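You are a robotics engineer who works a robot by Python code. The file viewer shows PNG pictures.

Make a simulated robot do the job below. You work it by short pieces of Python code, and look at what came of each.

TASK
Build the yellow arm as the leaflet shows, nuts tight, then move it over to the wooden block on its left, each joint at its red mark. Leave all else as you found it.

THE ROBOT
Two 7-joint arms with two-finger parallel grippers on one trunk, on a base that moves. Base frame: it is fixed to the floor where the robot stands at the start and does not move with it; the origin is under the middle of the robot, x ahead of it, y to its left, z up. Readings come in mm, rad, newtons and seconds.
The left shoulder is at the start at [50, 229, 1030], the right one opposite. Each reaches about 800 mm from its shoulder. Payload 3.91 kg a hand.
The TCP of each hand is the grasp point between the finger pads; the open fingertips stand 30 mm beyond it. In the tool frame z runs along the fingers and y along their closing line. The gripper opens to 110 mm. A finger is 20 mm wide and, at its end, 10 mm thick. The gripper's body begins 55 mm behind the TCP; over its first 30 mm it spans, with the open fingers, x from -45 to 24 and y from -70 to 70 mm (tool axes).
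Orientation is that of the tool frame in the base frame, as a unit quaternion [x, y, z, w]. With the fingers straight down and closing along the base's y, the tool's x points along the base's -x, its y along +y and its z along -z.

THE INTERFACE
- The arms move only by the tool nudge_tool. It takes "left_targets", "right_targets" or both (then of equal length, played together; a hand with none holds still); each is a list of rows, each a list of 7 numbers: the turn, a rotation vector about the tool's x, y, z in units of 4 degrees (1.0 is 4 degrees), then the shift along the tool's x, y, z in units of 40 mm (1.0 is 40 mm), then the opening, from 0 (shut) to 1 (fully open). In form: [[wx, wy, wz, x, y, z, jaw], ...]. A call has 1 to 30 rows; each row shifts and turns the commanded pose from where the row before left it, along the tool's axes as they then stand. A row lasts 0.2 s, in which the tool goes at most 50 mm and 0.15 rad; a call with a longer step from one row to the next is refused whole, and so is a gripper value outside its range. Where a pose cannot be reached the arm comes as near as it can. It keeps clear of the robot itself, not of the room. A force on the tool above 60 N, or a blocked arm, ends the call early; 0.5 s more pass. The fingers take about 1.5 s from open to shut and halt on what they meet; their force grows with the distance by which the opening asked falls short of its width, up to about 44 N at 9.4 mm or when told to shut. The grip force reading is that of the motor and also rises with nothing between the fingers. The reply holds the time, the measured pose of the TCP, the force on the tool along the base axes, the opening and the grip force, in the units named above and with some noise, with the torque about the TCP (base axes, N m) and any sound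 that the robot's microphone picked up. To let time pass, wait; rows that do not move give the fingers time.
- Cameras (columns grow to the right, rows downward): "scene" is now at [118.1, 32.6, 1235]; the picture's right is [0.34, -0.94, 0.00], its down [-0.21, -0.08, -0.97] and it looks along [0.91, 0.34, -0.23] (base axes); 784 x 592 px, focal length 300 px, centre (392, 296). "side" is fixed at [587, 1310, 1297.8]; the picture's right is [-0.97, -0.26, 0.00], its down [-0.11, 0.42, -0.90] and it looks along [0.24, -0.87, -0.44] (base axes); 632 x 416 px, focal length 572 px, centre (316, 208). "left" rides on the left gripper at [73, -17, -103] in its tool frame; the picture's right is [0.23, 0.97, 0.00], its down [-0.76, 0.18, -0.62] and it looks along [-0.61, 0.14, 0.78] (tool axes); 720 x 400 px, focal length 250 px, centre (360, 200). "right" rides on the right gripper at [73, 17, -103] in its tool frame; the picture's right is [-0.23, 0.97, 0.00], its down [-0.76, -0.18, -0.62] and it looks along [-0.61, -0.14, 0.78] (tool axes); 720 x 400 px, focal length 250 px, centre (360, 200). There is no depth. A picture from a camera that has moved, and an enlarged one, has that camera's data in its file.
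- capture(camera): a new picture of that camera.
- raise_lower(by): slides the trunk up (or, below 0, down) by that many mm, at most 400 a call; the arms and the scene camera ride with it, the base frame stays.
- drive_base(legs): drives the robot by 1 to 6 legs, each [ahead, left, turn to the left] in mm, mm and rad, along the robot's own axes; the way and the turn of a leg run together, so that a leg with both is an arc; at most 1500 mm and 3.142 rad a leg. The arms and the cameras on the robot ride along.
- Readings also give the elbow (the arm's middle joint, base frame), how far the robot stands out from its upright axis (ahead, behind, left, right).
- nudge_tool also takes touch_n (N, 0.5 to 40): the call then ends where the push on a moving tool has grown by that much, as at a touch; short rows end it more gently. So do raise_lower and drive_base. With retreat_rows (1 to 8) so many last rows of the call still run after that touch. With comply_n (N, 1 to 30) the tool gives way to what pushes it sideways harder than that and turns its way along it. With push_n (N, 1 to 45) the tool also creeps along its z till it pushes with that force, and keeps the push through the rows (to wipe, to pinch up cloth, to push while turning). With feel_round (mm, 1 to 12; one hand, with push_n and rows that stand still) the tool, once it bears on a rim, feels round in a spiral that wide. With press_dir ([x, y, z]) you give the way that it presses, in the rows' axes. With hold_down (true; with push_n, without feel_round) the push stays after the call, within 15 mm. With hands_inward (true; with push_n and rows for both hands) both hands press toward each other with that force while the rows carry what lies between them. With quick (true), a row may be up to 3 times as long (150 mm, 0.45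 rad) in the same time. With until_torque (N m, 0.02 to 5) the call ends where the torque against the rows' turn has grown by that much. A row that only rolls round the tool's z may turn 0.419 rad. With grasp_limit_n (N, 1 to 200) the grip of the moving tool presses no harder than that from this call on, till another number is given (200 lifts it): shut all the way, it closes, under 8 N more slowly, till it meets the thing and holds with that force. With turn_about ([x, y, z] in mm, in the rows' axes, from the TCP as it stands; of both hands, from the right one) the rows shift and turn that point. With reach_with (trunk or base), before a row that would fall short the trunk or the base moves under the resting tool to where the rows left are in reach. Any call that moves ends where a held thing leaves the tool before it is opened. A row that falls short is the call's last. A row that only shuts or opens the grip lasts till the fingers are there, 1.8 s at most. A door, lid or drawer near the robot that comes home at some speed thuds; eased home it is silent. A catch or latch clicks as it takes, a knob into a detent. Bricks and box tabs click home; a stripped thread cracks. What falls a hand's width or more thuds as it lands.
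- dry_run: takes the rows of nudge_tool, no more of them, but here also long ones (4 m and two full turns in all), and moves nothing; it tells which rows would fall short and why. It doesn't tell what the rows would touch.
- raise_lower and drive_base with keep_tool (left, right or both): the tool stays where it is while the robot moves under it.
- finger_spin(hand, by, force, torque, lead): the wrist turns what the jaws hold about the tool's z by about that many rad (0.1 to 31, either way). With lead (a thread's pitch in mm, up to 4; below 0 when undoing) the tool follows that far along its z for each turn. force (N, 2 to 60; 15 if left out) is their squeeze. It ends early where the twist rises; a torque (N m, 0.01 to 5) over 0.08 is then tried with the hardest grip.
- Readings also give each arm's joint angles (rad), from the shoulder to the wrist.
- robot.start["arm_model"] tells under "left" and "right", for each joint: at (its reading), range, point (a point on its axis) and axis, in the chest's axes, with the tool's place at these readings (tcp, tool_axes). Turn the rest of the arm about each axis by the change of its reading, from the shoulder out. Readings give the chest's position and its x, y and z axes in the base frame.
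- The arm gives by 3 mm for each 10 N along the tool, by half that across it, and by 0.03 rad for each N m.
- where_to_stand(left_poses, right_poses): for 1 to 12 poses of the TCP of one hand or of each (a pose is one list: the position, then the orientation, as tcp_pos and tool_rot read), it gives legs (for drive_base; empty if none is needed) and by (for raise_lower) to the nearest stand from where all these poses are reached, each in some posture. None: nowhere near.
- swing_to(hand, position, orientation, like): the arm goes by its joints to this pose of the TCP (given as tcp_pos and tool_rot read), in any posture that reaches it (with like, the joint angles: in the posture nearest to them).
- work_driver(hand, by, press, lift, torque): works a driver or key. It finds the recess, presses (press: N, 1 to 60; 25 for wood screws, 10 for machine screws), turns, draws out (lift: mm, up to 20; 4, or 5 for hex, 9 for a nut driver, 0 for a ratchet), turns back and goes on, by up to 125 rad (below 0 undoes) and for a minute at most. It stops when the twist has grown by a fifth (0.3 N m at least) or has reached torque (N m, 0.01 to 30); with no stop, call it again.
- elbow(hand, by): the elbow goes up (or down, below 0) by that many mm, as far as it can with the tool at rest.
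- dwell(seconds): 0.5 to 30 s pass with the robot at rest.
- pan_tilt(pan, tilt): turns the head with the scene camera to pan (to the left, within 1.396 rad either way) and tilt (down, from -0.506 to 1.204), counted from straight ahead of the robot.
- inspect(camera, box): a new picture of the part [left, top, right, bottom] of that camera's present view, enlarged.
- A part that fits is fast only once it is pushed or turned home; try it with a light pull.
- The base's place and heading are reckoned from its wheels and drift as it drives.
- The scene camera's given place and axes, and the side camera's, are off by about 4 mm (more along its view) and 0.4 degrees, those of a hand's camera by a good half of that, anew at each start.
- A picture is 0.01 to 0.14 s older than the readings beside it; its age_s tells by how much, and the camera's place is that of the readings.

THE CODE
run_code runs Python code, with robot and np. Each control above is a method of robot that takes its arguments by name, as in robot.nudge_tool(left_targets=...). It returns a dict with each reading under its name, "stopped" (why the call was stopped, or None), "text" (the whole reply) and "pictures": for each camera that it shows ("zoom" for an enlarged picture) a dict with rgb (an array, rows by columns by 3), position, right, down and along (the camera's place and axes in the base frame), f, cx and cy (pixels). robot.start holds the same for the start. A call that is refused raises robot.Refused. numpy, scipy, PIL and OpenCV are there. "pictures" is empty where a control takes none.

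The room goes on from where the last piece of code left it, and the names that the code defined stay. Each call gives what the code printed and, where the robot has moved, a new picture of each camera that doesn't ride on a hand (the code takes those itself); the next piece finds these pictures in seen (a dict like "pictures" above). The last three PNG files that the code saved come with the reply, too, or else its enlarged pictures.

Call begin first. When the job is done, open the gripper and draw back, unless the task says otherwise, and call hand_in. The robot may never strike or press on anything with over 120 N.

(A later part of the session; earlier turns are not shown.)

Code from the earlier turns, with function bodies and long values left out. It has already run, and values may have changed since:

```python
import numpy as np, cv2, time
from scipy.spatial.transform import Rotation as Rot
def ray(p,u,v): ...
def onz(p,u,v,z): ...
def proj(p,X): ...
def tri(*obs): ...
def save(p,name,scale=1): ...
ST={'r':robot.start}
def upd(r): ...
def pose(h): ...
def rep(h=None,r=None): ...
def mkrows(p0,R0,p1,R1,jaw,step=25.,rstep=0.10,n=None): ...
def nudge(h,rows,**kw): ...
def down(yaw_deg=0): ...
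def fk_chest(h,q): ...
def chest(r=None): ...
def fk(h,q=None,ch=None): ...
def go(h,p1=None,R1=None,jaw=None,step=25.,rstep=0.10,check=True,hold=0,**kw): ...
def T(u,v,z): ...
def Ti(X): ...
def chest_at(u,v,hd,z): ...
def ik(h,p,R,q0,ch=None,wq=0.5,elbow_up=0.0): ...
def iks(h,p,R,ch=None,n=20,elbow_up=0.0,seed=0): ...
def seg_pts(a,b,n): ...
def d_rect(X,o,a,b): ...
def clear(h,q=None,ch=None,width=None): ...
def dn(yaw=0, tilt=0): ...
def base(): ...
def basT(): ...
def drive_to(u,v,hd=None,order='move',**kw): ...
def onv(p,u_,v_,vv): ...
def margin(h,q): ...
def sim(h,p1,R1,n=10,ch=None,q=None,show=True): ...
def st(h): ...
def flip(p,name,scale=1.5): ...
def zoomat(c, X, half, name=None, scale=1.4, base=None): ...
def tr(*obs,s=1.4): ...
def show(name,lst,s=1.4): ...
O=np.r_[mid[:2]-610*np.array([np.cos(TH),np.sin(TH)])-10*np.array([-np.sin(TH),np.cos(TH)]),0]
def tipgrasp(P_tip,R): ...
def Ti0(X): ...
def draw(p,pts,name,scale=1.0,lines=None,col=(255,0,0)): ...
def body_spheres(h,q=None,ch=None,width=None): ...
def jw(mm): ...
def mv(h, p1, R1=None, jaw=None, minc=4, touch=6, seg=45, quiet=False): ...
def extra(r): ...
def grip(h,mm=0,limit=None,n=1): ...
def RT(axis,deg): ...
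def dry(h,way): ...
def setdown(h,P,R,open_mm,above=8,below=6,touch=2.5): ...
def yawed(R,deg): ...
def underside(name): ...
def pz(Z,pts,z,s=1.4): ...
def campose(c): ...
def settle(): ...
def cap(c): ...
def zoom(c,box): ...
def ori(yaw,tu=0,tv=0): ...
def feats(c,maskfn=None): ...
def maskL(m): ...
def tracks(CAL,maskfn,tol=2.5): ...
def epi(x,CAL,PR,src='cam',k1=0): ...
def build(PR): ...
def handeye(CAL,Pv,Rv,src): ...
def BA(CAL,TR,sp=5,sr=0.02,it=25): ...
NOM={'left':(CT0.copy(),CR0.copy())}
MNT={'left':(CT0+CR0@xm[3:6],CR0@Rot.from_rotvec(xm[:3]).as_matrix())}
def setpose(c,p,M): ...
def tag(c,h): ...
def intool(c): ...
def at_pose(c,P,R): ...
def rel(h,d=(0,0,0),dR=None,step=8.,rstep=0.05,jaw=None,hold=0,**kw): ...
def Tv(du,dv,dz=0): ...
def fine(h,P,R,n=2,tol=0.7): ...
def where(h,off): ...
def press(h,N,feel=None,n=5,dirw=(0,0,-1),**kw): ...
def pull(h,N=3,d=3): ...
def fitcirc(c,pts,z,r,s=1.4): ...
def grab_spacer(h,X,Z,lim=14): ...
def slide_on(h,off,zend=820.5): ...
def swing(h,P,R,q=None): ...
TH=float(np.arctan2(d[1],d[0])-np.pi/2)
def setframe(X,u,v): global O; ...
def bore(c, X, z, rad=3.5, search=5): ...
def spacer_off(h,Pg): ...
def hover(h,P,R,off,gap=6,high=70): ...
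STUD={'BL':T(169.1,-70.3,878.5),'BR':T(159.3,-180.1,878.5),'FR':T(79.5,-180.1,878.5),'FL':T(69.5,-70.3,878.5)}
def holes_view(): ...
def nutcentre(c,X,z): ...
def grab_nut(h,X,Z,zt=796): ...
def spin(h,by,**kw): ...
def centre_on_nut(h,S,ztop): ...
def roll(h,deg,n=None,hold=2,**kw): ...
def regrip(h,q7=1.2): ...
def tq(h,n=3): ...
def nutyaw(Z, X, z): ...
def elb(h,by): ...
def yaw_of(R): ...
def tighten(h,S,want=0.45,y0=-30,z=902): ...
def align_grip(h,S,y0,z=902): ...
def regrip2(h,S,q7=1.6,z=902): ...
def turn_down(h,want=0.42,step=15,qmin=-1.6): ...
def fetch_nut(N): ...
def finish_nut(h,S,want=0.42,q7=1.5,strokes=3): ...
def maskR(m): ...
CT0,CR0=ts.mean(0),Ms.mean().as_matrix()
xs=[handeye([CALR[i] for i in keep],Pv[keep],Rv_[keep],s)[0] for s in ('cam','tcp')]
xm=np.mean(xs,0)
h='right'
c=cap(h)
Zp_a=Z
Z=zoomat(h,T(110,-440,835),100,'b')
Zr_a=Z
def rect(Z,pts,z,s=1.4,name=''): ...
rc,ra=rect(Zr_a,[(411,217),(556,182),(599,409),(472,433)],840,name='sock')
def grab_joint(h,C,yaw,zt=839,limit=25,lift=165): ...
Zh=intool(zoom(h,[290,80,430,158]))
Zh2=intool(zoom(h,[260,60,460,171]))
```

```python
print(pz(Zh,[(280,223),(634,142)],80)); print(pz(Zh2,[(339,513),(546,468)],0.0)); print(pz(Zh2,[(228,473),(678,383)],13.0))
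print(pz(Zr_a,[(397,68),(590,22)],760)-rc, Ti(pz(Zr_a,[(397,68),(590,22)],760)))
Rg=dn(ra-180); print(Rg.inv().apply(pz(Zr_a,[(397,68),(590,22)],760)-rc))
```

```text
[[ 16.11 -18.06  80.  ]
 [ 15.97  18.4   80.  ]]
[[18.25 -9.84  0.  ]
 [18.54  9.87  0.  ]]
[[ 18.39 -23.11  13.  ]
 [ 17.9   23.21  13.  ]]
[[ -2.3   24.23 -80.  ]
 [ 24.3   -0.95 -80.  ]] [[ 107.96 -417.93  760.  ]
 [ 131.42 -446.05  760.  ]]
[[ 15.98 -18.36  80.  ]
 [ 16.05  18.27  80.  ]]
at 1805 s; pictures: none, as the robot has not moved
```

```python
off=np.array([0.3,0.1,80.]); CEN=T(119.45,-125.2,0); 
def AX(z): return np.r_[CEN[:2],z]
R=dn(-40.1)
go(h,T(115,-280,1010),dn(-90))
hover(h,AX(885),R,off,gap=3,high=45); where(h,off)
zs=zoomat('side',AX(895),40,'a',1.4); zc=zoomat('scene',AX(890),55,'b',1.2)
```

```text
right T [ 119.73 -126.1   968.8 ] x [-0.764, 0.645, -0.001] z [-0.001, -0.002, -1.0] F [-0.9 -0.6 -1. ] w 46.4 f 25.4 q [ 1.82  0.62 -1.78  2.07 -1.42  1.43 -1.03] cz 1136.1
at [ 118.89 -125.67  887.99] F [-0.9 -0.6 -1. ] T [ 0.01  0.02 -0.02] w 46.4
at 1812 s; pictures: scene, side, a.png, b.png
```

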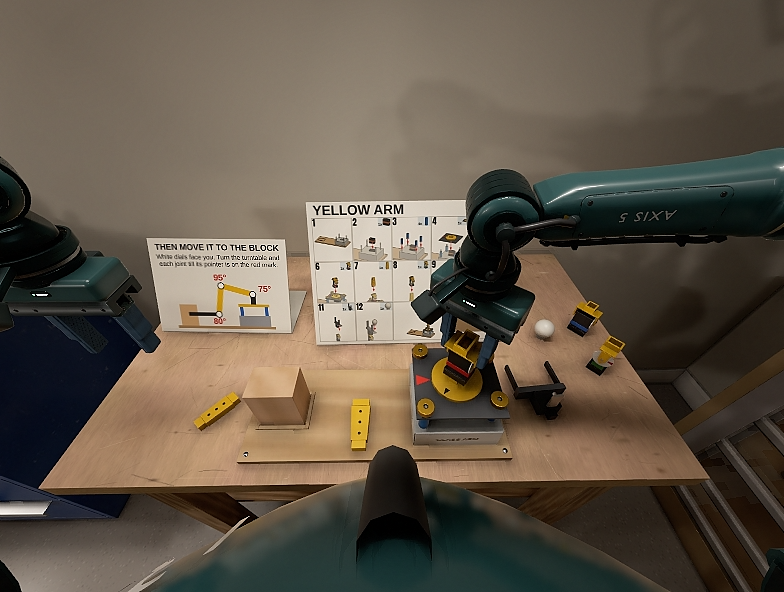

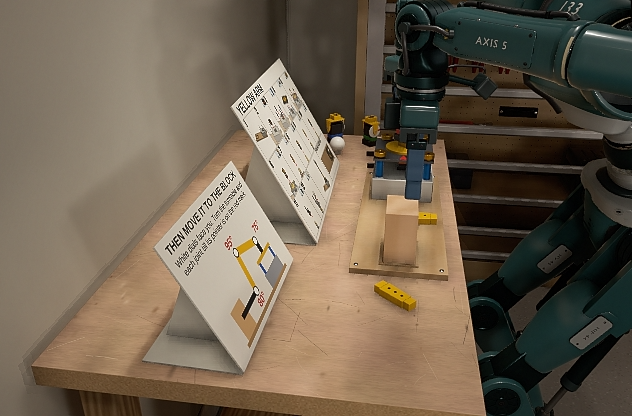

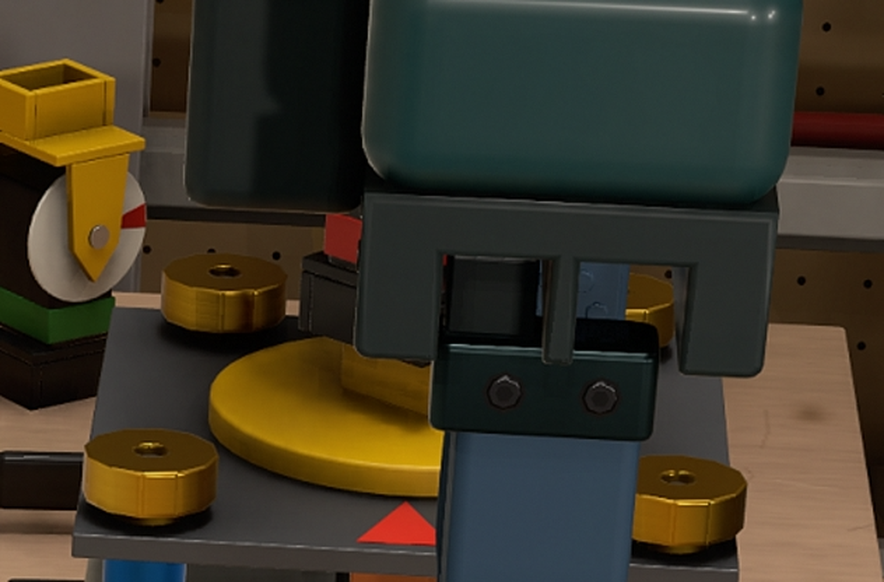

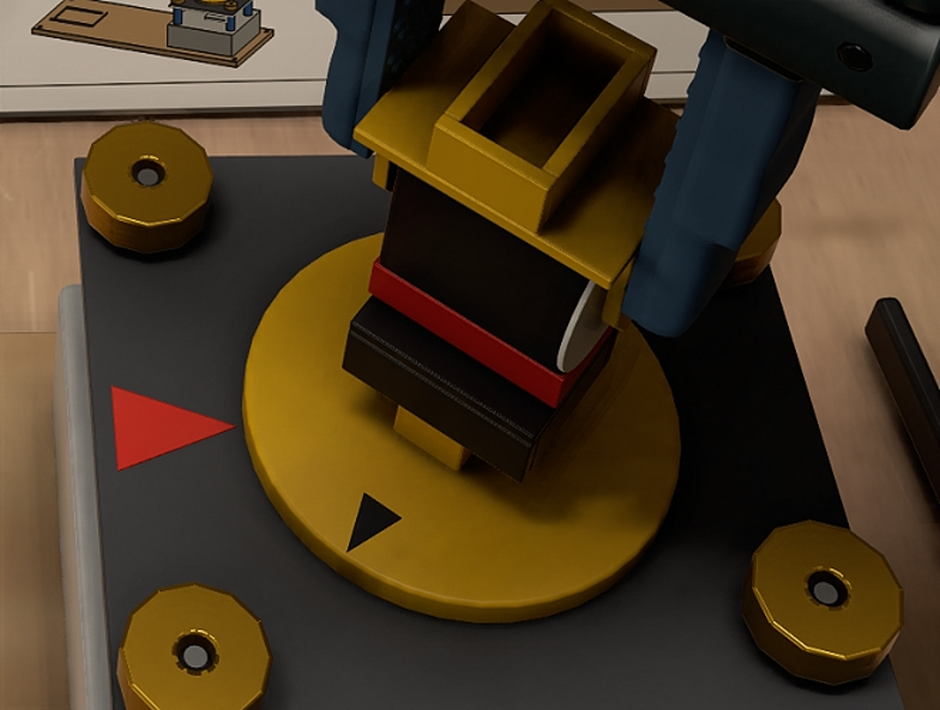

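```python
go('left',T(-10,360,1000),dn(0)); st('left'); print(Ti(ST['r']['left_elbow']))
zs=zoomat('side',AX(895),40,'a',1.4)
Zw=zoom(h,[290,70,430,148]); save(Zw,'b',1.4); Zh=intool(Zw)
```

```text
left T [  -9.19  361.73 1000.2 ] x [-1.0, -0.005, 0.006] z [-0.006, -0.006, -1.0] F [0.2 0.7 0.5] w 60.3 f 0.0 q [ 2.28  1.84 -1.95  2.41  1.7  -1.91  0.63] cz 1135.7
[-247.48  512.54 1086.2 ]
at 1813 s; pictures: scene, side, a.png, b.png
```

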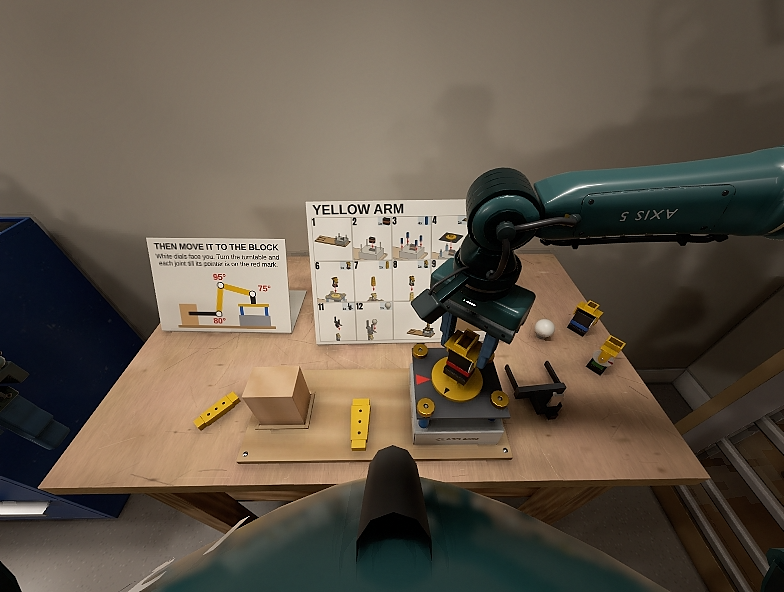

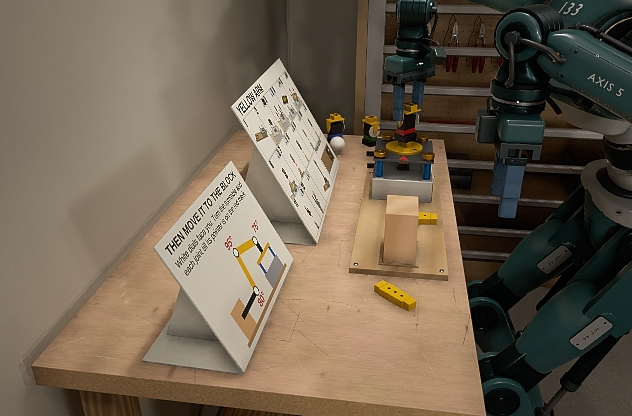

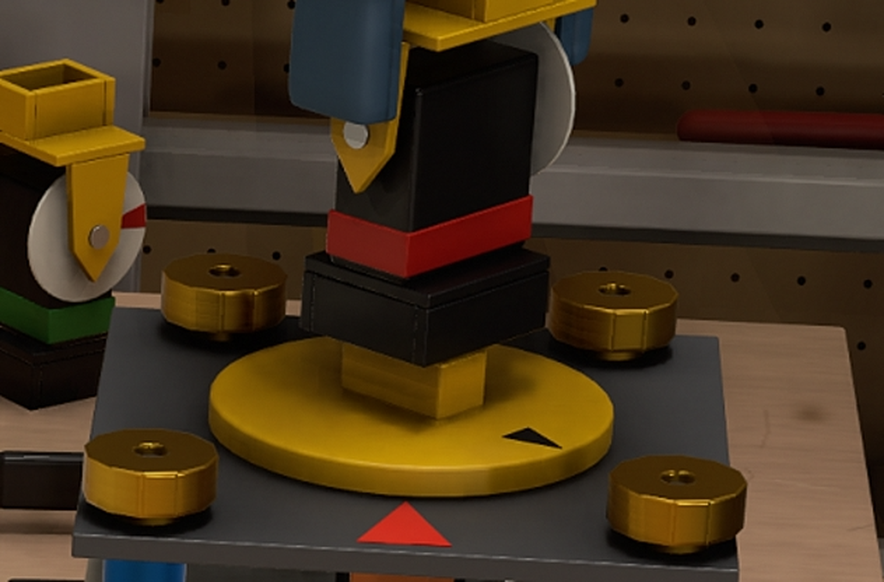

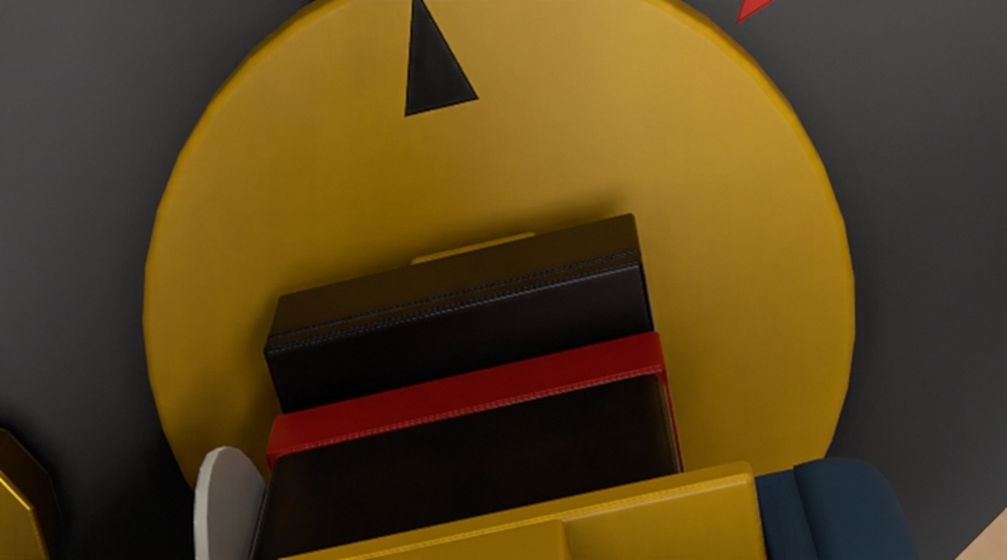

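```python
zd=Zw['tcp'][2]-874.6; print(zd)
print(pz(Zh,[(413,259),(533,232)],zd)); print(pz(Zh,[(280,296),(634,213)],80))
Pp=pz(Zh,[(413,259),(533,232)],zd).mean(0); e=np.array([Pp[0]-12.65,Pp[1],0])-[0.0,0.17,0]; print(e, Ti(Zw['R'].apply(e)+O))
```

```text
93.54071017419074
[[12.44 -5.65 93.54]
 [12.34  7.55 93.54]]
[[ 16.   -18.09  80.  ]
 [ 16.05  18.41  80.  ]]
[-0.26  0.78  0.  ] [ 0.71  0.43 -0.  ]
at 1813 s; pictures: none, as the robot has not moved
```

```python
rel(h,Tv(1.1,0.3,0),hold=1); where(h,off)
r=rel(h,[0,0,-16],step=1.5,touch_n=4); X=where(h,off)
zs=zoomat('side',AX(895),40,'a',1.4)
```

```text
at [ 120.24 -124.83  887.33] F [ 0.  -0.4 -0.4] T [-0.03  0.04 -0.02] w 46.4
  >> heard: snap
  >> stopped in row 11 (right hand): the force on the tool changed by as much as was asked; the commanded pose now lies on the row's line, as far along as the tool got
at [ 120.1  -125.08  873.63] F [ 0.1 -0.1  0.4] T [ 0.01 -0.04  0.04] w 46.4
at 1817 s; pictures: scene, side, a.png
```

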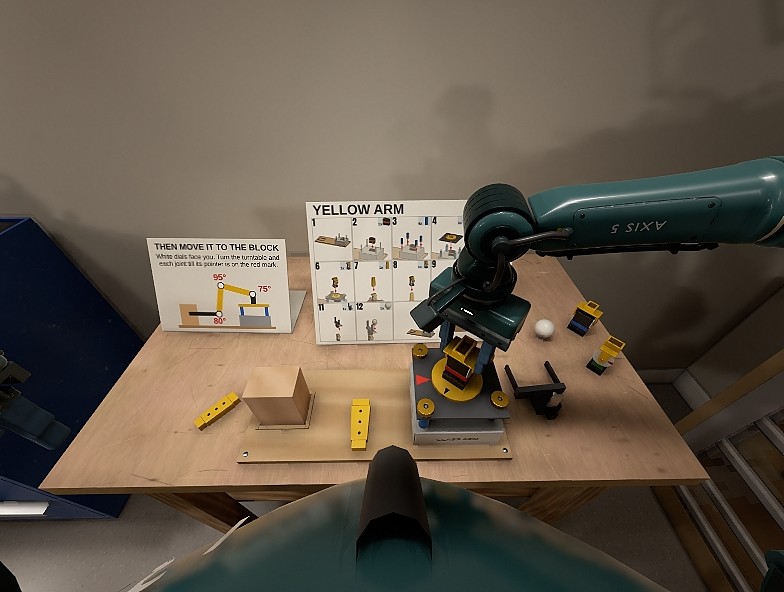

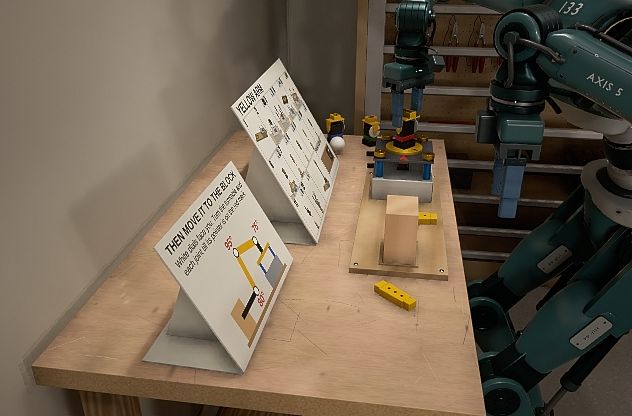

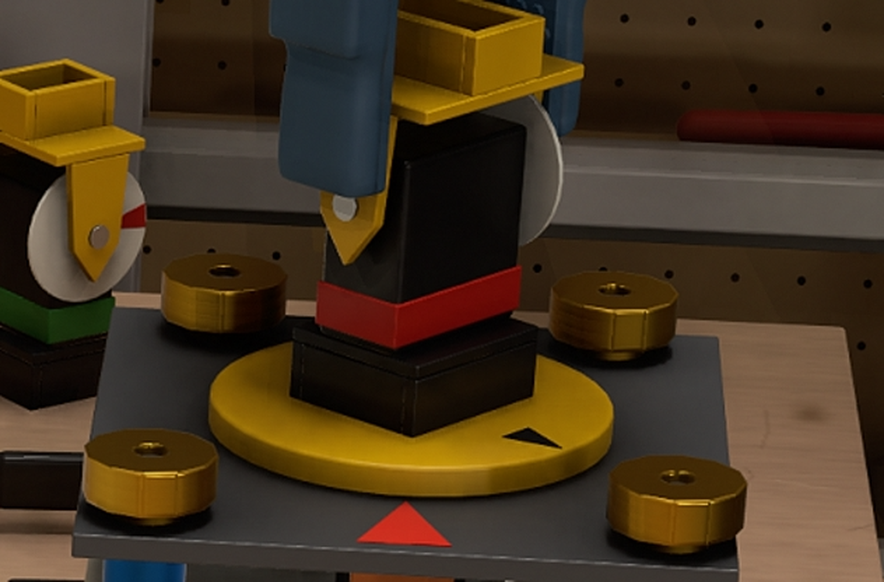

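```python
pull(h,3,3); where(h,off)
nudge(h,[[0,0,0,0,0,0,jw(72)]]*3); rel(h,[0,0,60],step=10,touch_n=4); settle()
Zr=zoomat(h,AX(950),100,'a'); st(h)
```

```text
>> stopped in row 5 (right hand): the force on the tool changed by as much as was asked; the commanded pose now lies on the row's line, as far along as the tool got
pull: stopped 0.0
at [ 120.1  -125.08  873.63] F [-0.7  0.6  0.2] T [-0.03  0.01  0.02] w 46.4
right T [ 119.39 -123.85 1014.1 ] x [-0.764, 0.645, -0.001] z [-0.001, -0.002, -1.0] F [ 1.   0.  -0.2] w 72.3 f 0.1 q [ 1.9   0.62 -1.71  2.04 -1.31  1.5  -1.05] cz 1136.2
at 1823 s; pictures: scene, side, a.png
```

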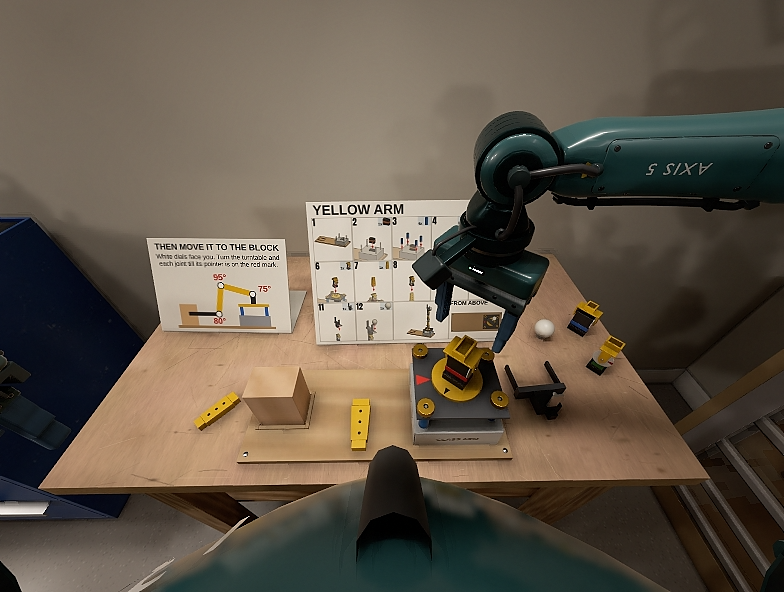

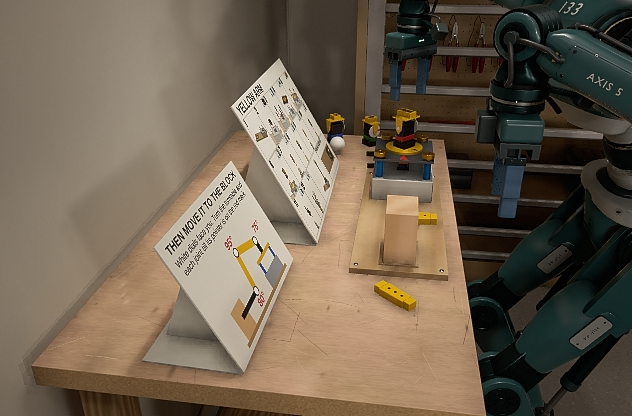

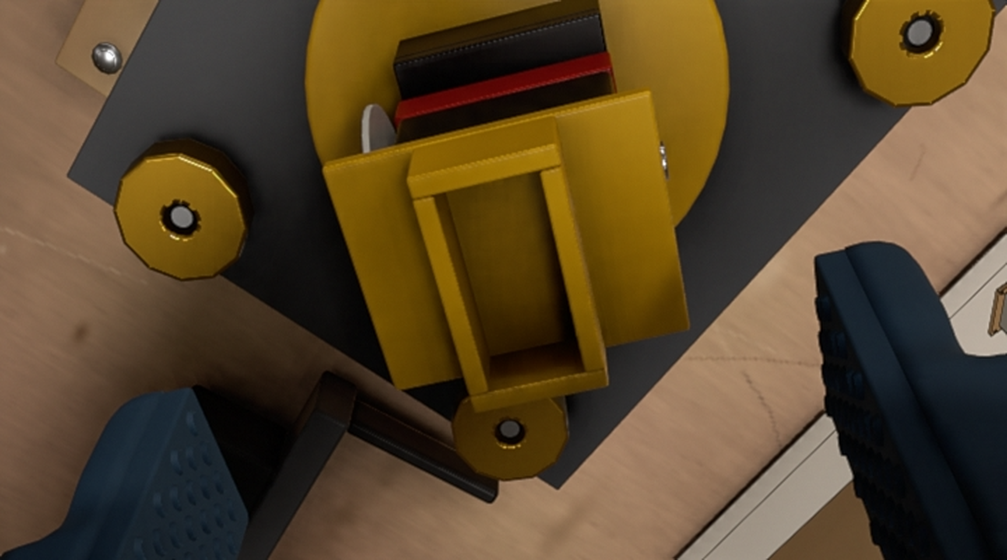

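```python
sc1,sa1=rect(Zr,[(407,185),(560,150),(608,386),(475,412)],954.4,name='sock')
go('right',T(130,-400,1040),dn(-60))
h='left'
go(h,T(60,200,1000),dn(0),jaw=jw(50)); go(h,T(95,34,960),dn(0)); go(h,T(95,34,860),dn(0),hold=2)
Zl=zoomat(h,T(90,34,786),140,'a'); st(h)
```

```text
sock centre [ 120.2  -124.31  954.4 ] len [20.45 35.02 19.94 34.92] ang [  49.9   -40.53 -130.4   140.31] mean 49.84
left T [ 97.    33.96 858.8 ] x [-1.0, 0.003, -0.004] z [0.004, 0.002, -1.0] F [ 0.5  0.  -0.6] w 50.2 f 0.0 q [ 1.78  0.36 -2.09  2.03  1.56 -1.09  1.62] cz 1135.6
at 1831 s; pictures: scene, side, a.png
```

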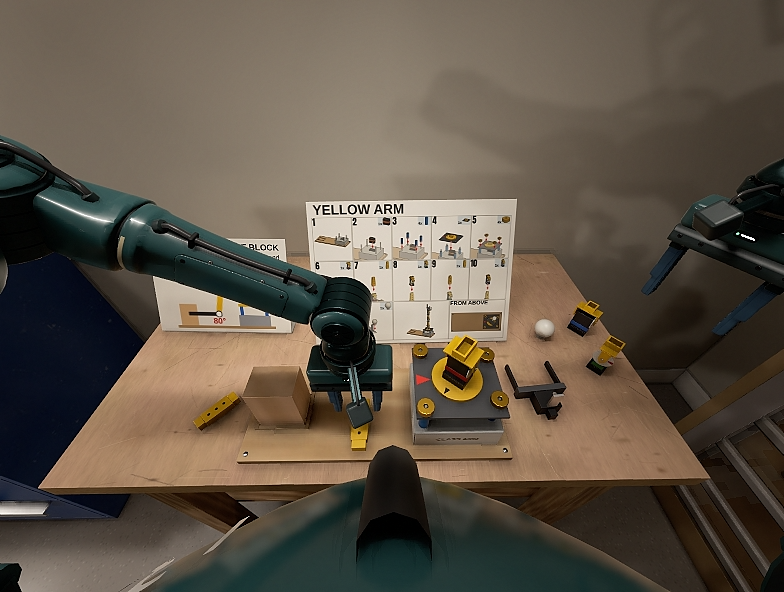

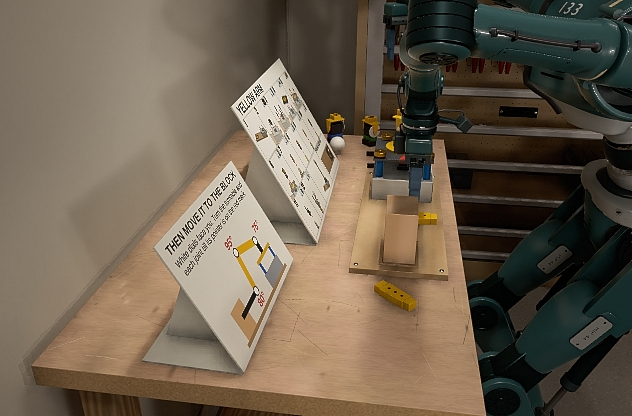

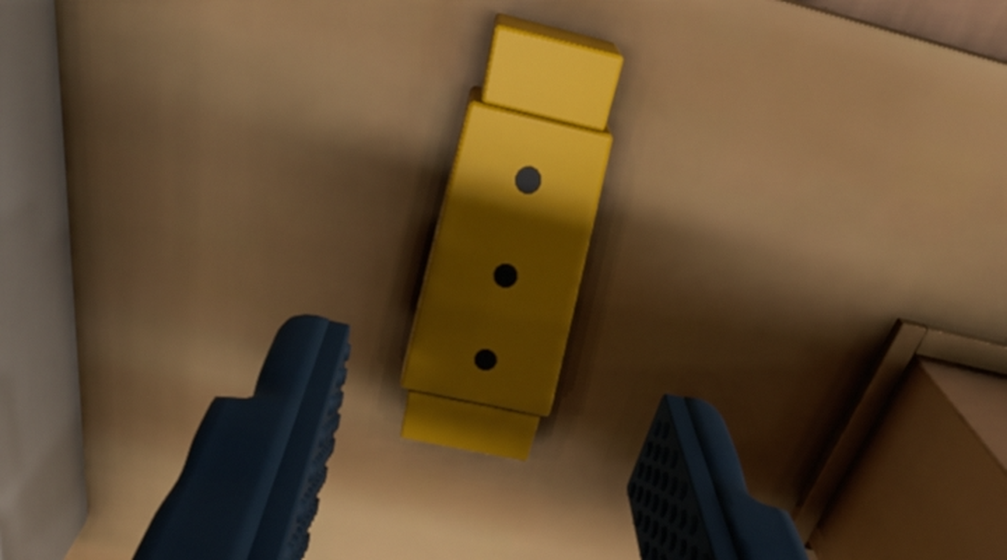

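```python
lb,la=rect(Zl,[(469,99),(612,135),(549,416),(401,387)],787,name='body')
rect(Zl,[(495,26),(623,57),(605,129),(482,102)],786,name='narrow')
rect(Zl,[(409,391),(541,418),(527,459),(402,436)],786,name='wide')
hs=pz(Zl,[(528,180),(505,275),(485,359)],787); print(Ti(hs), np.degrees(np.arctan2(*(hs[2]-hs[0])[1::-1])-TH))
def dirT(deg): return Tv(np.cos(np.radians(deg)),np.sin(np.radians(deg)),0)
ZZ=np.array([0,0,1.])
def tool(zv,xv):
    zv=np.array(zv,float); zv/=np.linalg.norm(zv); xv=np.array(xv,float); xv=xv-zv*(xv@zv); xv/=np.linalg.norm(xv)
    return Rot.from_matrix(np.c_[xv,np.cross(zv,xv),zv])
def aim(az,tilt,cam=1):
    # tool z tilted from straight down by tilt toward azimuth az; cam=+1: camera on the upper side, -1: on the lower
    t=np.radians(tilt); zv=np.sin(t)*dirT(az)-np.cos(t)*ZZ; xv=np.cos(t)*dirT(az)+np.sin(t)*ZZ
    return tool(zv,cam*xv)
for hh in ('left','right'):
  for z in (1005,1140):
    for az in (50,230):
        for tilt in (45,70,90):
            for cam in (1,-1):
                s=iks(hh,AX(z),aim(az,tilt,cam),n=6)
                if s: print(hh,z,az,tilt,cam,round(s[0][0],2),s[0][1],clear(hh,s[0][1])['sign1'])
```

```text
body centre [ 88.57  33.55 787.  ] len [26.24 58.26 32.83 58.43] ang [  90.07    3.96  -89.5  -182.52] mean 0.58
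narrow centre [ 53.4   33.48 786.  ] len [22.48 11.7  22.53 11.91] ang [  91.15    2.09  -88.31 -178.13] mean 1.61
wide centre [124.62  34.13 786.  ] len [29.58 11.09 28.86 11.52] ang [  89.93   -1.95  -89.22 -178.28] mean 0.23
[[ 70.35  33.52 787.  ]
 [ 88.83  33.55 787.  ]
 [107.38  33.64 787.  ]] 0.18722596383976478
left 1005 230 45 1 0.63 [ 1.62  0.23 -1.62  1.52 -0.81  1.14 -1.16] (190, 'body')
left 1005 230 45 -1 0.62 [ 1.73  0.22 -1.76  1.52 -0.66  1.07  1.89] (175, 'cam')
left 1005 230 70 1 0.68 [ 1.32  0.28 -1.42  1.44 -0.65  1.18 -1.37] (140, 'wristj')
left 1005 230 70 -1 0.69 [ 1.45  0.29 -1.61  1.44 -0.46  1.11  1.65] (141, 'wristj')
left 1005 230 90 1 0.68 [ 1.34  0.28 -1.65  1.35 -0.11  1.17 -1.77] (110, 'wrist')
left 1005 230 90 -1 0.68 [ 1.23  0.28 -1.49  1.35 -0.29  1.19  1.48] (108, 'wristj')
left 1140 230 45 1 0.6 [ 1.8   0.2  -1.44  1.41 -0.7   1.35 -1.02] (260, 'body')
left 1140 230 45 -1 0.6 [ 1.94  0.2  -1.63  1.41 -0.52  1.27  2.  ] (243, 'cam')
left 1140 230 70 1 0.69 [ 1.81  0.28 -1.68  1.44 -0.15  1.15 -1.42] (213, 'wristj')
left 1140 230 70 -1 0.69 [ 1.68  0.29 -1.51  1.44 -0.33  1.18  1.85] (212, 'wristj')
left 1140 230 90 1 0.71 [ 1.57  0.31 -1.56  1.45 -0.    1.13 -1.56] (174, 'wristj')
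left 1140 230 90 -1 0.7 [ 1.46  0.3  -1.41  1.45 -0.17  1.14  1.7 ] (173, 'wristj')
right 1005 50 45 1 0.04 [-0.82  2.21  0.77  2.47 -2.09  0.52  0.94] (202, 'finger')
right 1005 50 45 -1 0.04 [ 1.27  1.08 -1.23  2.47 -2.    1.04 -2.57] (202, 'finger')
right 1005 50 90 1 0.05 [ 1.41  1.25 -2.02  2.46 -1.11 -0.53 -0.9 ] (206, 'finger')
right 1005 50 90 -1 0.05 [ 1.07  1.28 -1.65  2.46 -1.05 -0.44  2.13] (206, 'finger')
right 1005 230 45 1 0.01 [ 1.9   0.18 -1.98  1.53 -0.95  1.99 -2.77] (190, 'body')
right 1005 230 45 -1 0.01 [ 1.89  0.18 -1.98  1.53  2.19 -2.   -2.77] (150, 'cam')
right 1140 50 45 1 0.18 [ 2.08  1.06 -1.55  2.34 -1.43  1.02  0.53] (270, 'finger')
right 1140 50 45 -1 0.18 [ 1.78  1.03 -1.21  2.34 -1.5   1.18 -2.6 ] (270, 'finger')
at 1831 s; pictures: none, as the robot has not moved
```

```python
C=T(84,33.55,0)
fine(h,np.r_[C[:2],845],dn(0.3)); 
Z=zoomat(h,T(90,34,786),140); draw(Z,list(hs),'b',1.4)
c=cap(h); r=rel(h,[0,0,803.8-c['tcp'][2]],step=6,touch_n=4); print(r['stopped'])
grip(h,0,30); c=cap(h); Pg=c['tcp']; Rg=c['R']; print(Ti(Pg))
Zg0=intool(zoom(h,[240,20,480,153])); 
rel(h,[0,0,20],step=6); rel(h,[0,0,180],step=25); st(h)
Zg=intool(zoom(h,[220,20,500,176])); save(Zg,'a',1.4)
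```

```text
None
grip 29.6 29.6 F [0.3, -0.7, 1.1] None
[ 85.23  33.4  803.84]
left T [  83.05   33.48 1004.6 ] x [-1.0, -0.005, 0.006] z [-0.006, 0.004, -1.0] F [ 0.1  0.5 -0.2] w 29.6 f 29.2 q [ 2.06  0.44 -1.86  2.09  1.94 -1.31  1.54] cz 1135.7
at 1840 s; pictures: scene, side, b.png, a.png
```

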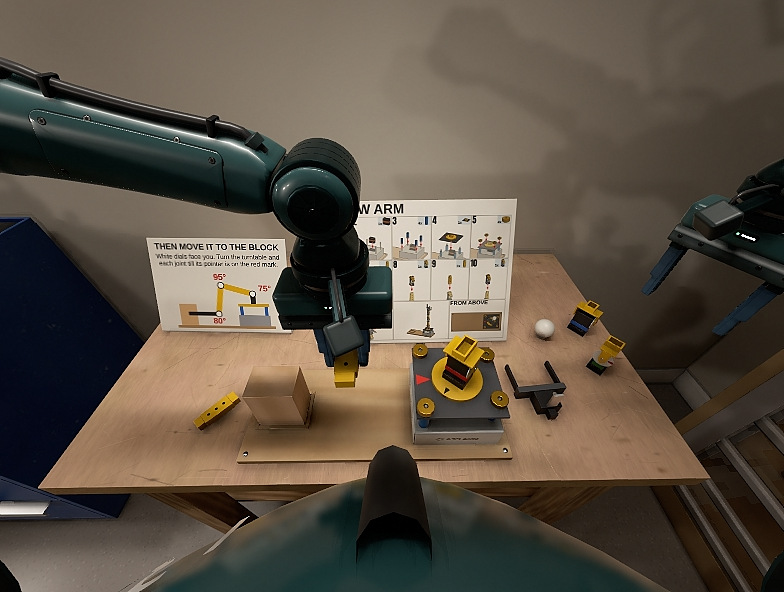

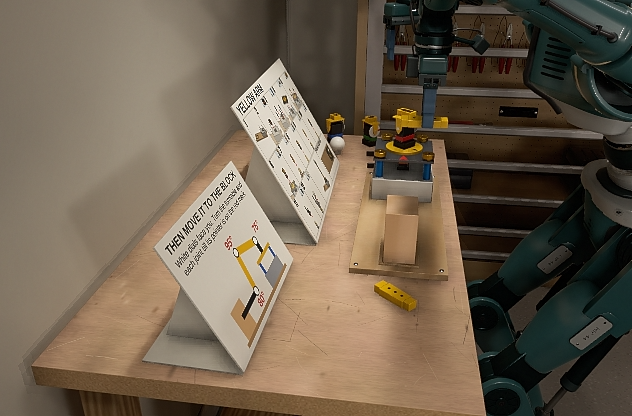

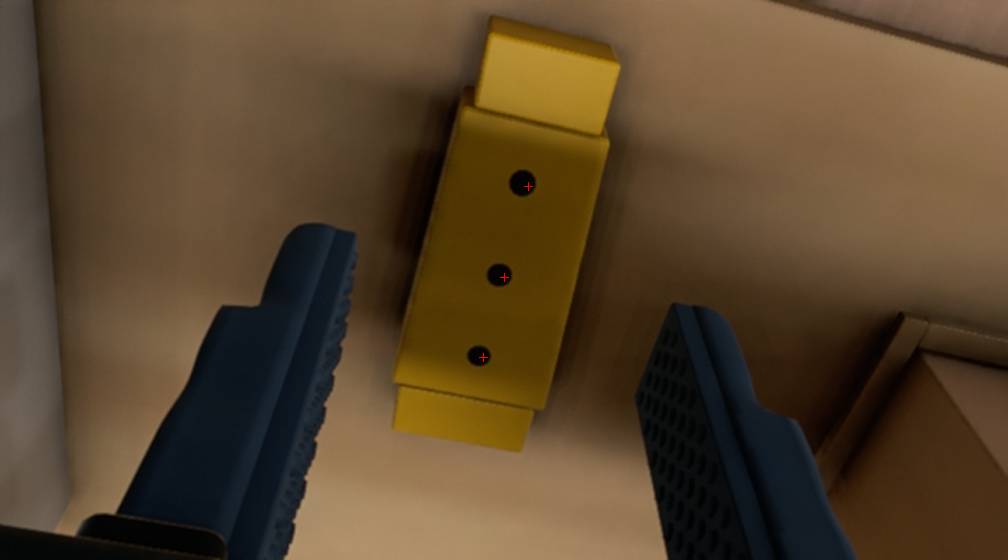

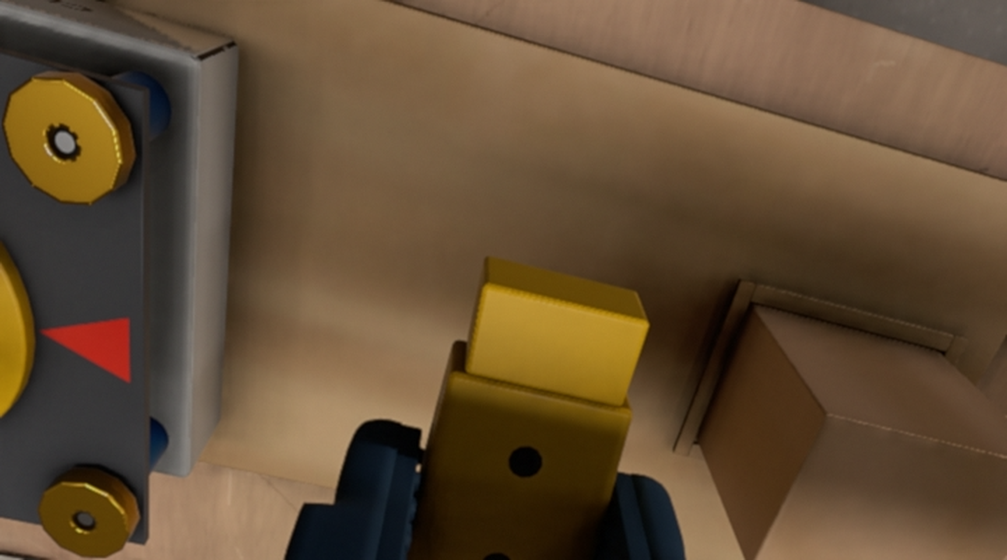

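```python
Zg=intool(zoom(h,[240,85,480,218])); save(Zg,'a',1.4)
def dots(Z,guess,z,rad=2.3):
    return np.array([bore(Z,np.array(g,float),z,rad=rad,search=4)[0] for g in guess])
zt=Pg[2]-786.3
D=dots(Zg,[(14.5,0,zt),(-4,0,zt),(-22.4,0,zt)],zt); print(D); draw(Zg,list(D),'a',1.4)
Rf=aim(230,90,1)
way=[(T(130,60,1060),dn(-60)),(T(160,30,1070),aim(260,30,1)*Rot.from_euler('z',-50,degrees=True)),(T(150,-60,1060),aim(235,65,1)),(AX(1040)-Rf.apply([0,0,24]),Rf)]
q=None
for P,R in way:
    q=sim(h,P,R,n=3,q=q)
print(dry(h,way))
```

```text
[[ 14.1   -0.5   17.54]
 [ -4.6   -0.5   17.54]
 [-23.3   -0.5   17.54]]
1 [ 2.05  0.48 -1.81  2.04  1.95 -1.39  1.13] 0.0 0.0 {'sign1': (255, 'finger'), 'sign2': (321, 'finger'), 'wall': (457, 'wristj')}
2 [ 2.03  0.52 -1.75  1.99  1.96 -1.47  0.72] 0.0 0.0 {'sign1': (246, 'finger'), 'sign2': (310, 'finger'), 'wall': (435, 'body')}
3 [ 2.01  0.54 -1.7   1.93  1.96 -1.54  0.31] 0.0 0.0 {'sign1': (238, 'finger'), 'sign2': (301, 'finger'), 'wall': (410, 'body')}
1 [ 1.95  0.64 -1.61  2.05  1.78 -1.41 -0.58] 0.0 0.0 {'sign1': (231, 'finger'), 'sign2': (310, 'finger'), 'wall': (412, 'body')}
2 [ 1.8   0.73 -1.48  2.04  1.79 -1.27 -1.66] 0.0 0.0 {'sign1': (232, 'cam'), 'sign2': (289, 'cam'), 'wall': (371, 'cam')}
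3 [ 1.62  0.67 -1.32  1.84  1.96 -1.39 -2.81] 0.0 0.0 {'sign1': (209, 'body'), 'sign2': (271, 'body'), 'wall': (345, 'cam')}
1 [ 1.    0.27 -0.52  1.88  1.57 -1.85 -2.99] 19.1 0.065 {'sign1': (218, 'body'), 'sign2': (281, 'upper'), 'wall': (374, 'cam')}
2 [ 0.9   0.01 -0.34  1.99  1.58 -2.   -2.99] 85.1 0.26 {'sign1': (246, 'upper'), 'sign2': (274, 'upper'), 'wall': (421, 'wristj')}
3 [ 0.88 -0.13 -0.27  2.08  1.72 -2.   -2.99] 153.0 0.445 {'sign1': (246, 'upper'), 'sign2': (281, 'upper'), 'wall': (450, 'wristj')}
1 [ 0.77 -0.23 -0.21  2.1   1.68 -2.   -2.99] 57.7 0.169 {'sign1': (256, 'upper'), 'sign2': (297, 'upper'), 'wall': (449, 'wristj')}
2 [ 0.7  -0.31 -0.15  2.08  1.69 -2.   -2.99] 116.3 0.34 {'sign1': (268, 'upper'), 'sign2': (314, 'upper'), 'wall': (441, 'wristj')}
3 [ 0.64 -0.39 -0.07  2.04  1.73 -2.   -2.99] 174.4 0.51 {'sign1': (277, 'wristj'), 'sign2': (327, 'wristj'), 'wall': (425, 'wristj')}
left hand would fall short: row 16, 17, 18, 19, 20, 21 (row 16: joint 7 at its end (1 is at the shoulder); short by 16.0 mm and 0.227 rad; another posture of the arm reaches the last pose; with reach_with the robot looks for a place from which the rows are in reach)
at 1840 s; pictures: scene, side, a.png
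```

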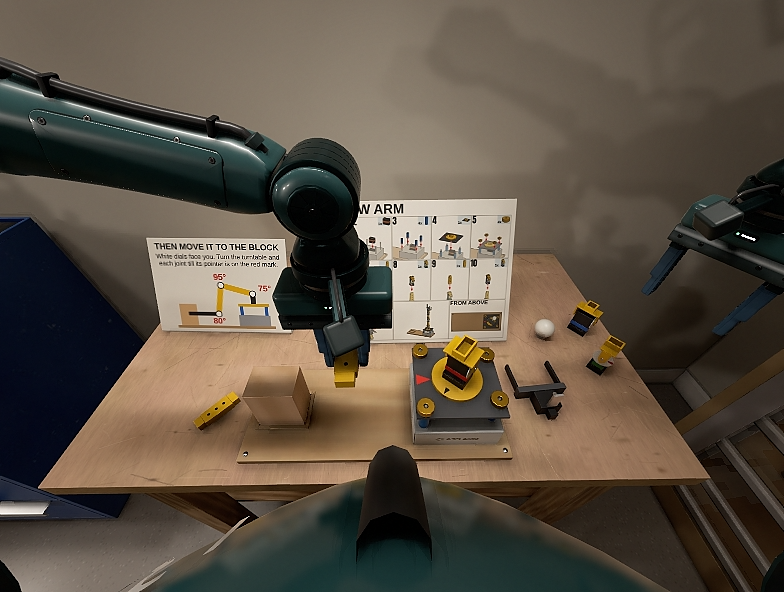

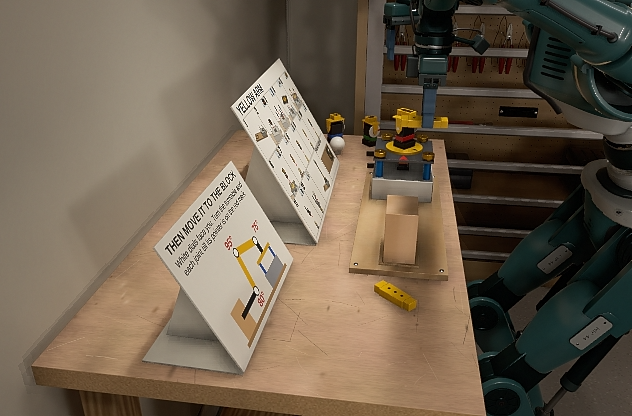

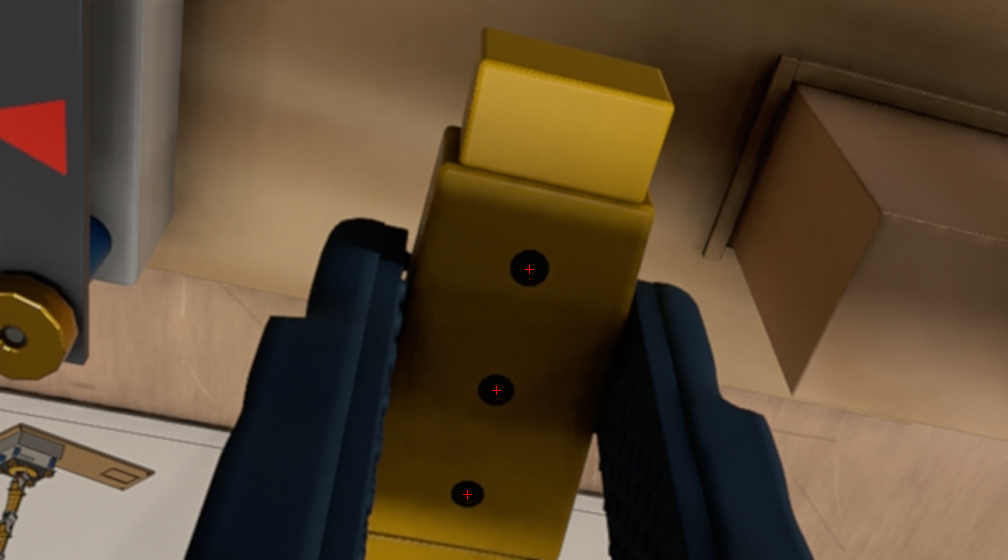

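```python
way=[(T(140,20,1050),dn(30)),(T(140,-60,1050),aim(230,45,1)),(AX(1040)-Rf.apply([0,0,24]),Rf),(AX(990)-Rf.apply([0,0,24]),Rf)]
q=None
for P,R in way:
    q=sim(h,P,R,n=3,q=q)
print(dry(h,way))
```

```text
1 [ 2.09  0.43 -1.86  2.01  1.98 -1.33  1.64] 0.0 0.0 {'sign1': (254, 'finger'), 'sign2': (331, 'finger'), 'wall': (454, 'wristj')}
2 [ 2.11  0.4  -1.87  1.92  2.02 -1.35  1.74] 0.0 0.0 {'sign1': (242, 'finger'), 'sign2': (329, 'finger'), 'wall': (436, 'wristj')}
3 [ 2.13  0.38 -1.88  1.83  2.06 -1.38  1.85] 0.0 0.0 {'sign1': (231, 'finger'), 'sign2': (326, 'finger'), 'wall': (417, 'body')}
1 [ 2.03  0.39 -1.82  1.71  2.22 -1.35  1.84] 0.0 0.0 {'sign1': (229, 'body'), 'sign2': (328, 'box'), 'wall': (383, 'wristj')}
2 [ 1.91  0.39 -1.76  1.62  2.37 -1.3   1.85] 0.0 0.0 {'sign1': (212, 'body'), 'sign2': (324, 'box'), 'wall': (355, 'wristj')}
3 [ 1.78  0.4  -1.71  1.56  2.51 -1.22  1.86] 0.0 0.0 {'sign1': (195, 'body'), 'sign2': (293, 'wristj'), 'wall': (338, 'wristj')}
1 [ 1.62  0.4  -1.62  1.5   2.64 -1.21  1.75] 0.0 0.0 {'sign1': (167, 'wristj'), 'sign2': (252, 'wristj'), 'wall': (324, 'wristj')}
2 [ 1.46  0.38 -1.54  1.44  2.77 -1.21  1.64] 0.0 0.0 {'sign1': (136, 'wristj'), 'sign2': (222, 'wristj'), 'wall': (315, 'wrist')}
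3 [ 1.27  0.32 -1.42  1.37  2.85 -1.24  1.56] 0.0 0.0 {'sign1': (111, 'wristj'), 'sign2': (210, 'wristj'), 'wall': (313, 'wrist')}
1 [ 1.24  0.31 -1.43  1.35  2.84 -1.25  1.53] 0.0 0.0 {'sign1': (103, 'wristj'), 'sign2': (204, 'wristj'), 'wall': (313, 'wrist')}
2 [ 1.21  0.31 -1.44  1.32  2.83 -1.26  1.5 ] 0.0 0.0 {'sign1': (95, 'wristj'), 'sign2': (199, 'wrist'), 'wall': (313, 'wrist')}
3 [ 1.19  0.3  -1.45  1.3   2.82 -1.28  1.47] 0.0 0.0 {'sign1': (87, 'wristj'), 'sign2': (193, 'wrist'), 'wall': (313, 'wrist')}
every row is in reach
at 1840 s; pictures: scene, side
```

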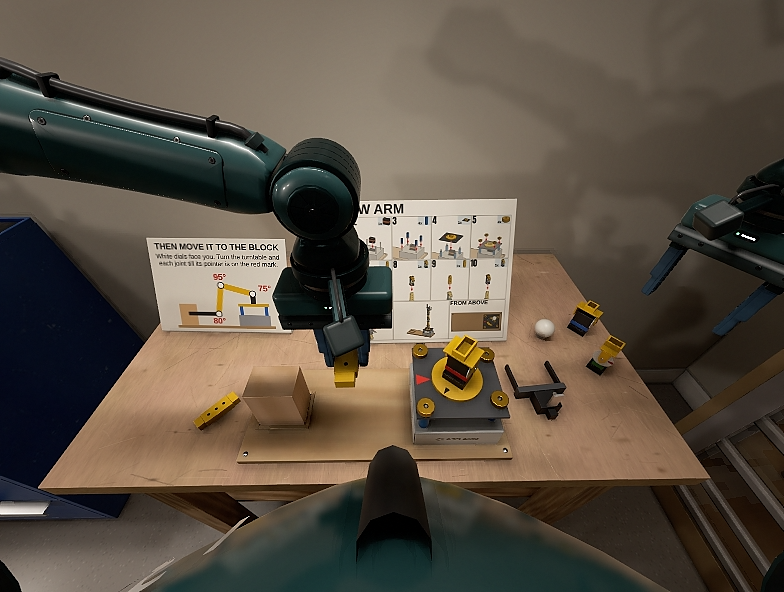

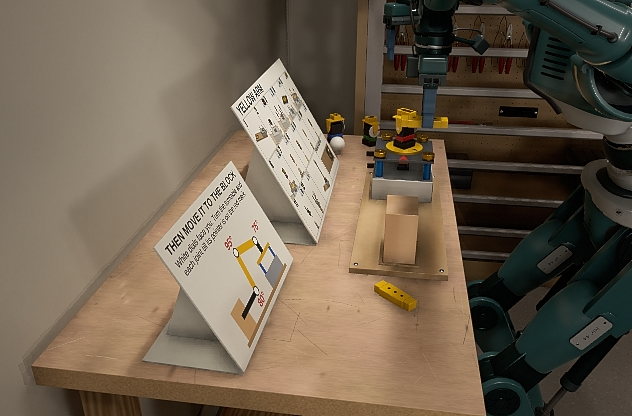

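```python
off=np.array([-46.1,-0.4,24.6])
for P,R in way[:3]:
    r=go(h,P,R,step=20,rstep=0.07); st(h); print(clear(h),Ti(r['left_elbow']))
    assert not r['stopped']
where(h,off)
```

```text
left T [ 140.51   19.57 1050.3 ] x [-0.868, -0.496, -0.006] z [0.006, 0.001, -1.0] F [ 0.1 -0.6 -0.7] w 29.6 f 28.8 q [ 2.12  0.38 -1.86  1.83  2.05 -1.39  1.85] cz 1135.8
{'sign1': (230, 'finger'), 'sign2': (326, 'finger'), 'wall': (416, 'body')} [  52.83  304.38 1284.1 ]
left T [ 140.32  -59.86 1049.  ] x [-0.449, -0.547, 0.707] z [-0.453, -0.543, -0.707] F [-0.6  0.6 -0.8] w 29.6 f 29.7 q [ 1.79  0.4  -1.71  1.56  2.52 -1.22  1.87] cz 1135.4
{'sign1': (194, 'body'), 'sign2': (292, 'wristj'), 'wall': (336, 'wristj')} [  84.08  307.24 1197.5 ]
left T [ 136.48 -106.13 1041.2 ] x [-0.002, 0.004, 1.0] z [-0.641, -0.767, 0.002] F [ 0.3 -0.5 -1. ] w 29.6 f 29.5 q [ 1.09  0.27 -1.14  1.36  2.58 -1.32  1.73] cz 1138.8
{'sign1': (110, 'wristj'), 'sign2': (211, 'wristj'), 'wall': (313, 'wrist')} [  69.15  270.24 1002.7 ]
at [ 120.75 -125.57  994.38] F [ 0.3 -0.5 -1. ] T [ 0.03 -0.01  0.01] w 29.6
at 1848 s; pictures: scene, side
```

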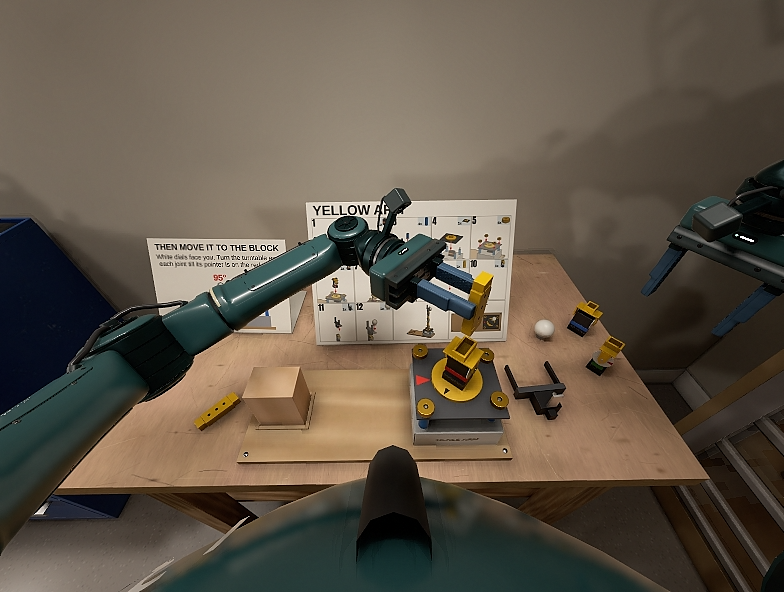

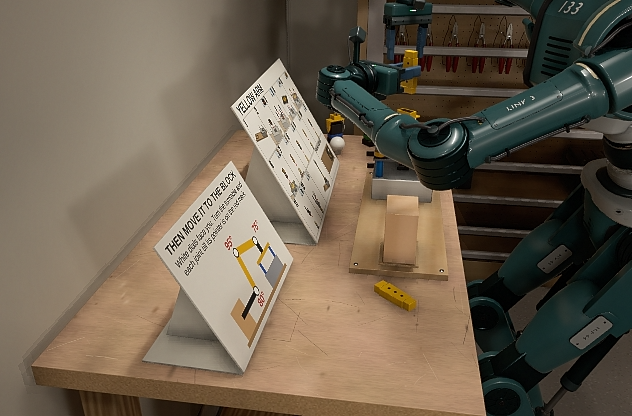

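```python
SK=T(119.8,-124.8,954.4)
go(h,SK+[0,0,14]-Rf.apply(off),Rf,step=10); print(Ti(ST['r']['left_elbow']))
fine(h,SK+[0,0,3.5]-Rf.apply(off),Rf); st(h); print(Ti(ST['r']['left_elbow']),clear(h)); where(h,off)
zs=zoomat('side',AX(965),40,'a',1.4); zc=zoomat('scene',AX(965),50,'b',1.2); save(cap(h),'c',1.4)
```

```text
[ 58.48 265.15 982.3 ]
left T [ 136.4  -106.82 1004.8 ] x [0.007, 0.006, 1.0] z [-0.642, -0.766, 0.009] F [0.2 0.1 0.4] w 29.6 f 29.5 q [ 1.    0.24 -1.1   1.31  2.51 -1.37  1.69] cz 1137.1
[ 62.02 264.43 978.4 ] {'sign1': (90, 'wristj'), 'sign2': (196, 'wrist'), 'wall': (312, 'wrist')}
at [ 120.18 -125.44  957.88] F [0.2 0.1 0.4] T [-0.02  0.02  0.  ] w 29.6
at 1850 s; pictures: scene, side, a.png, b.png, c.png
```

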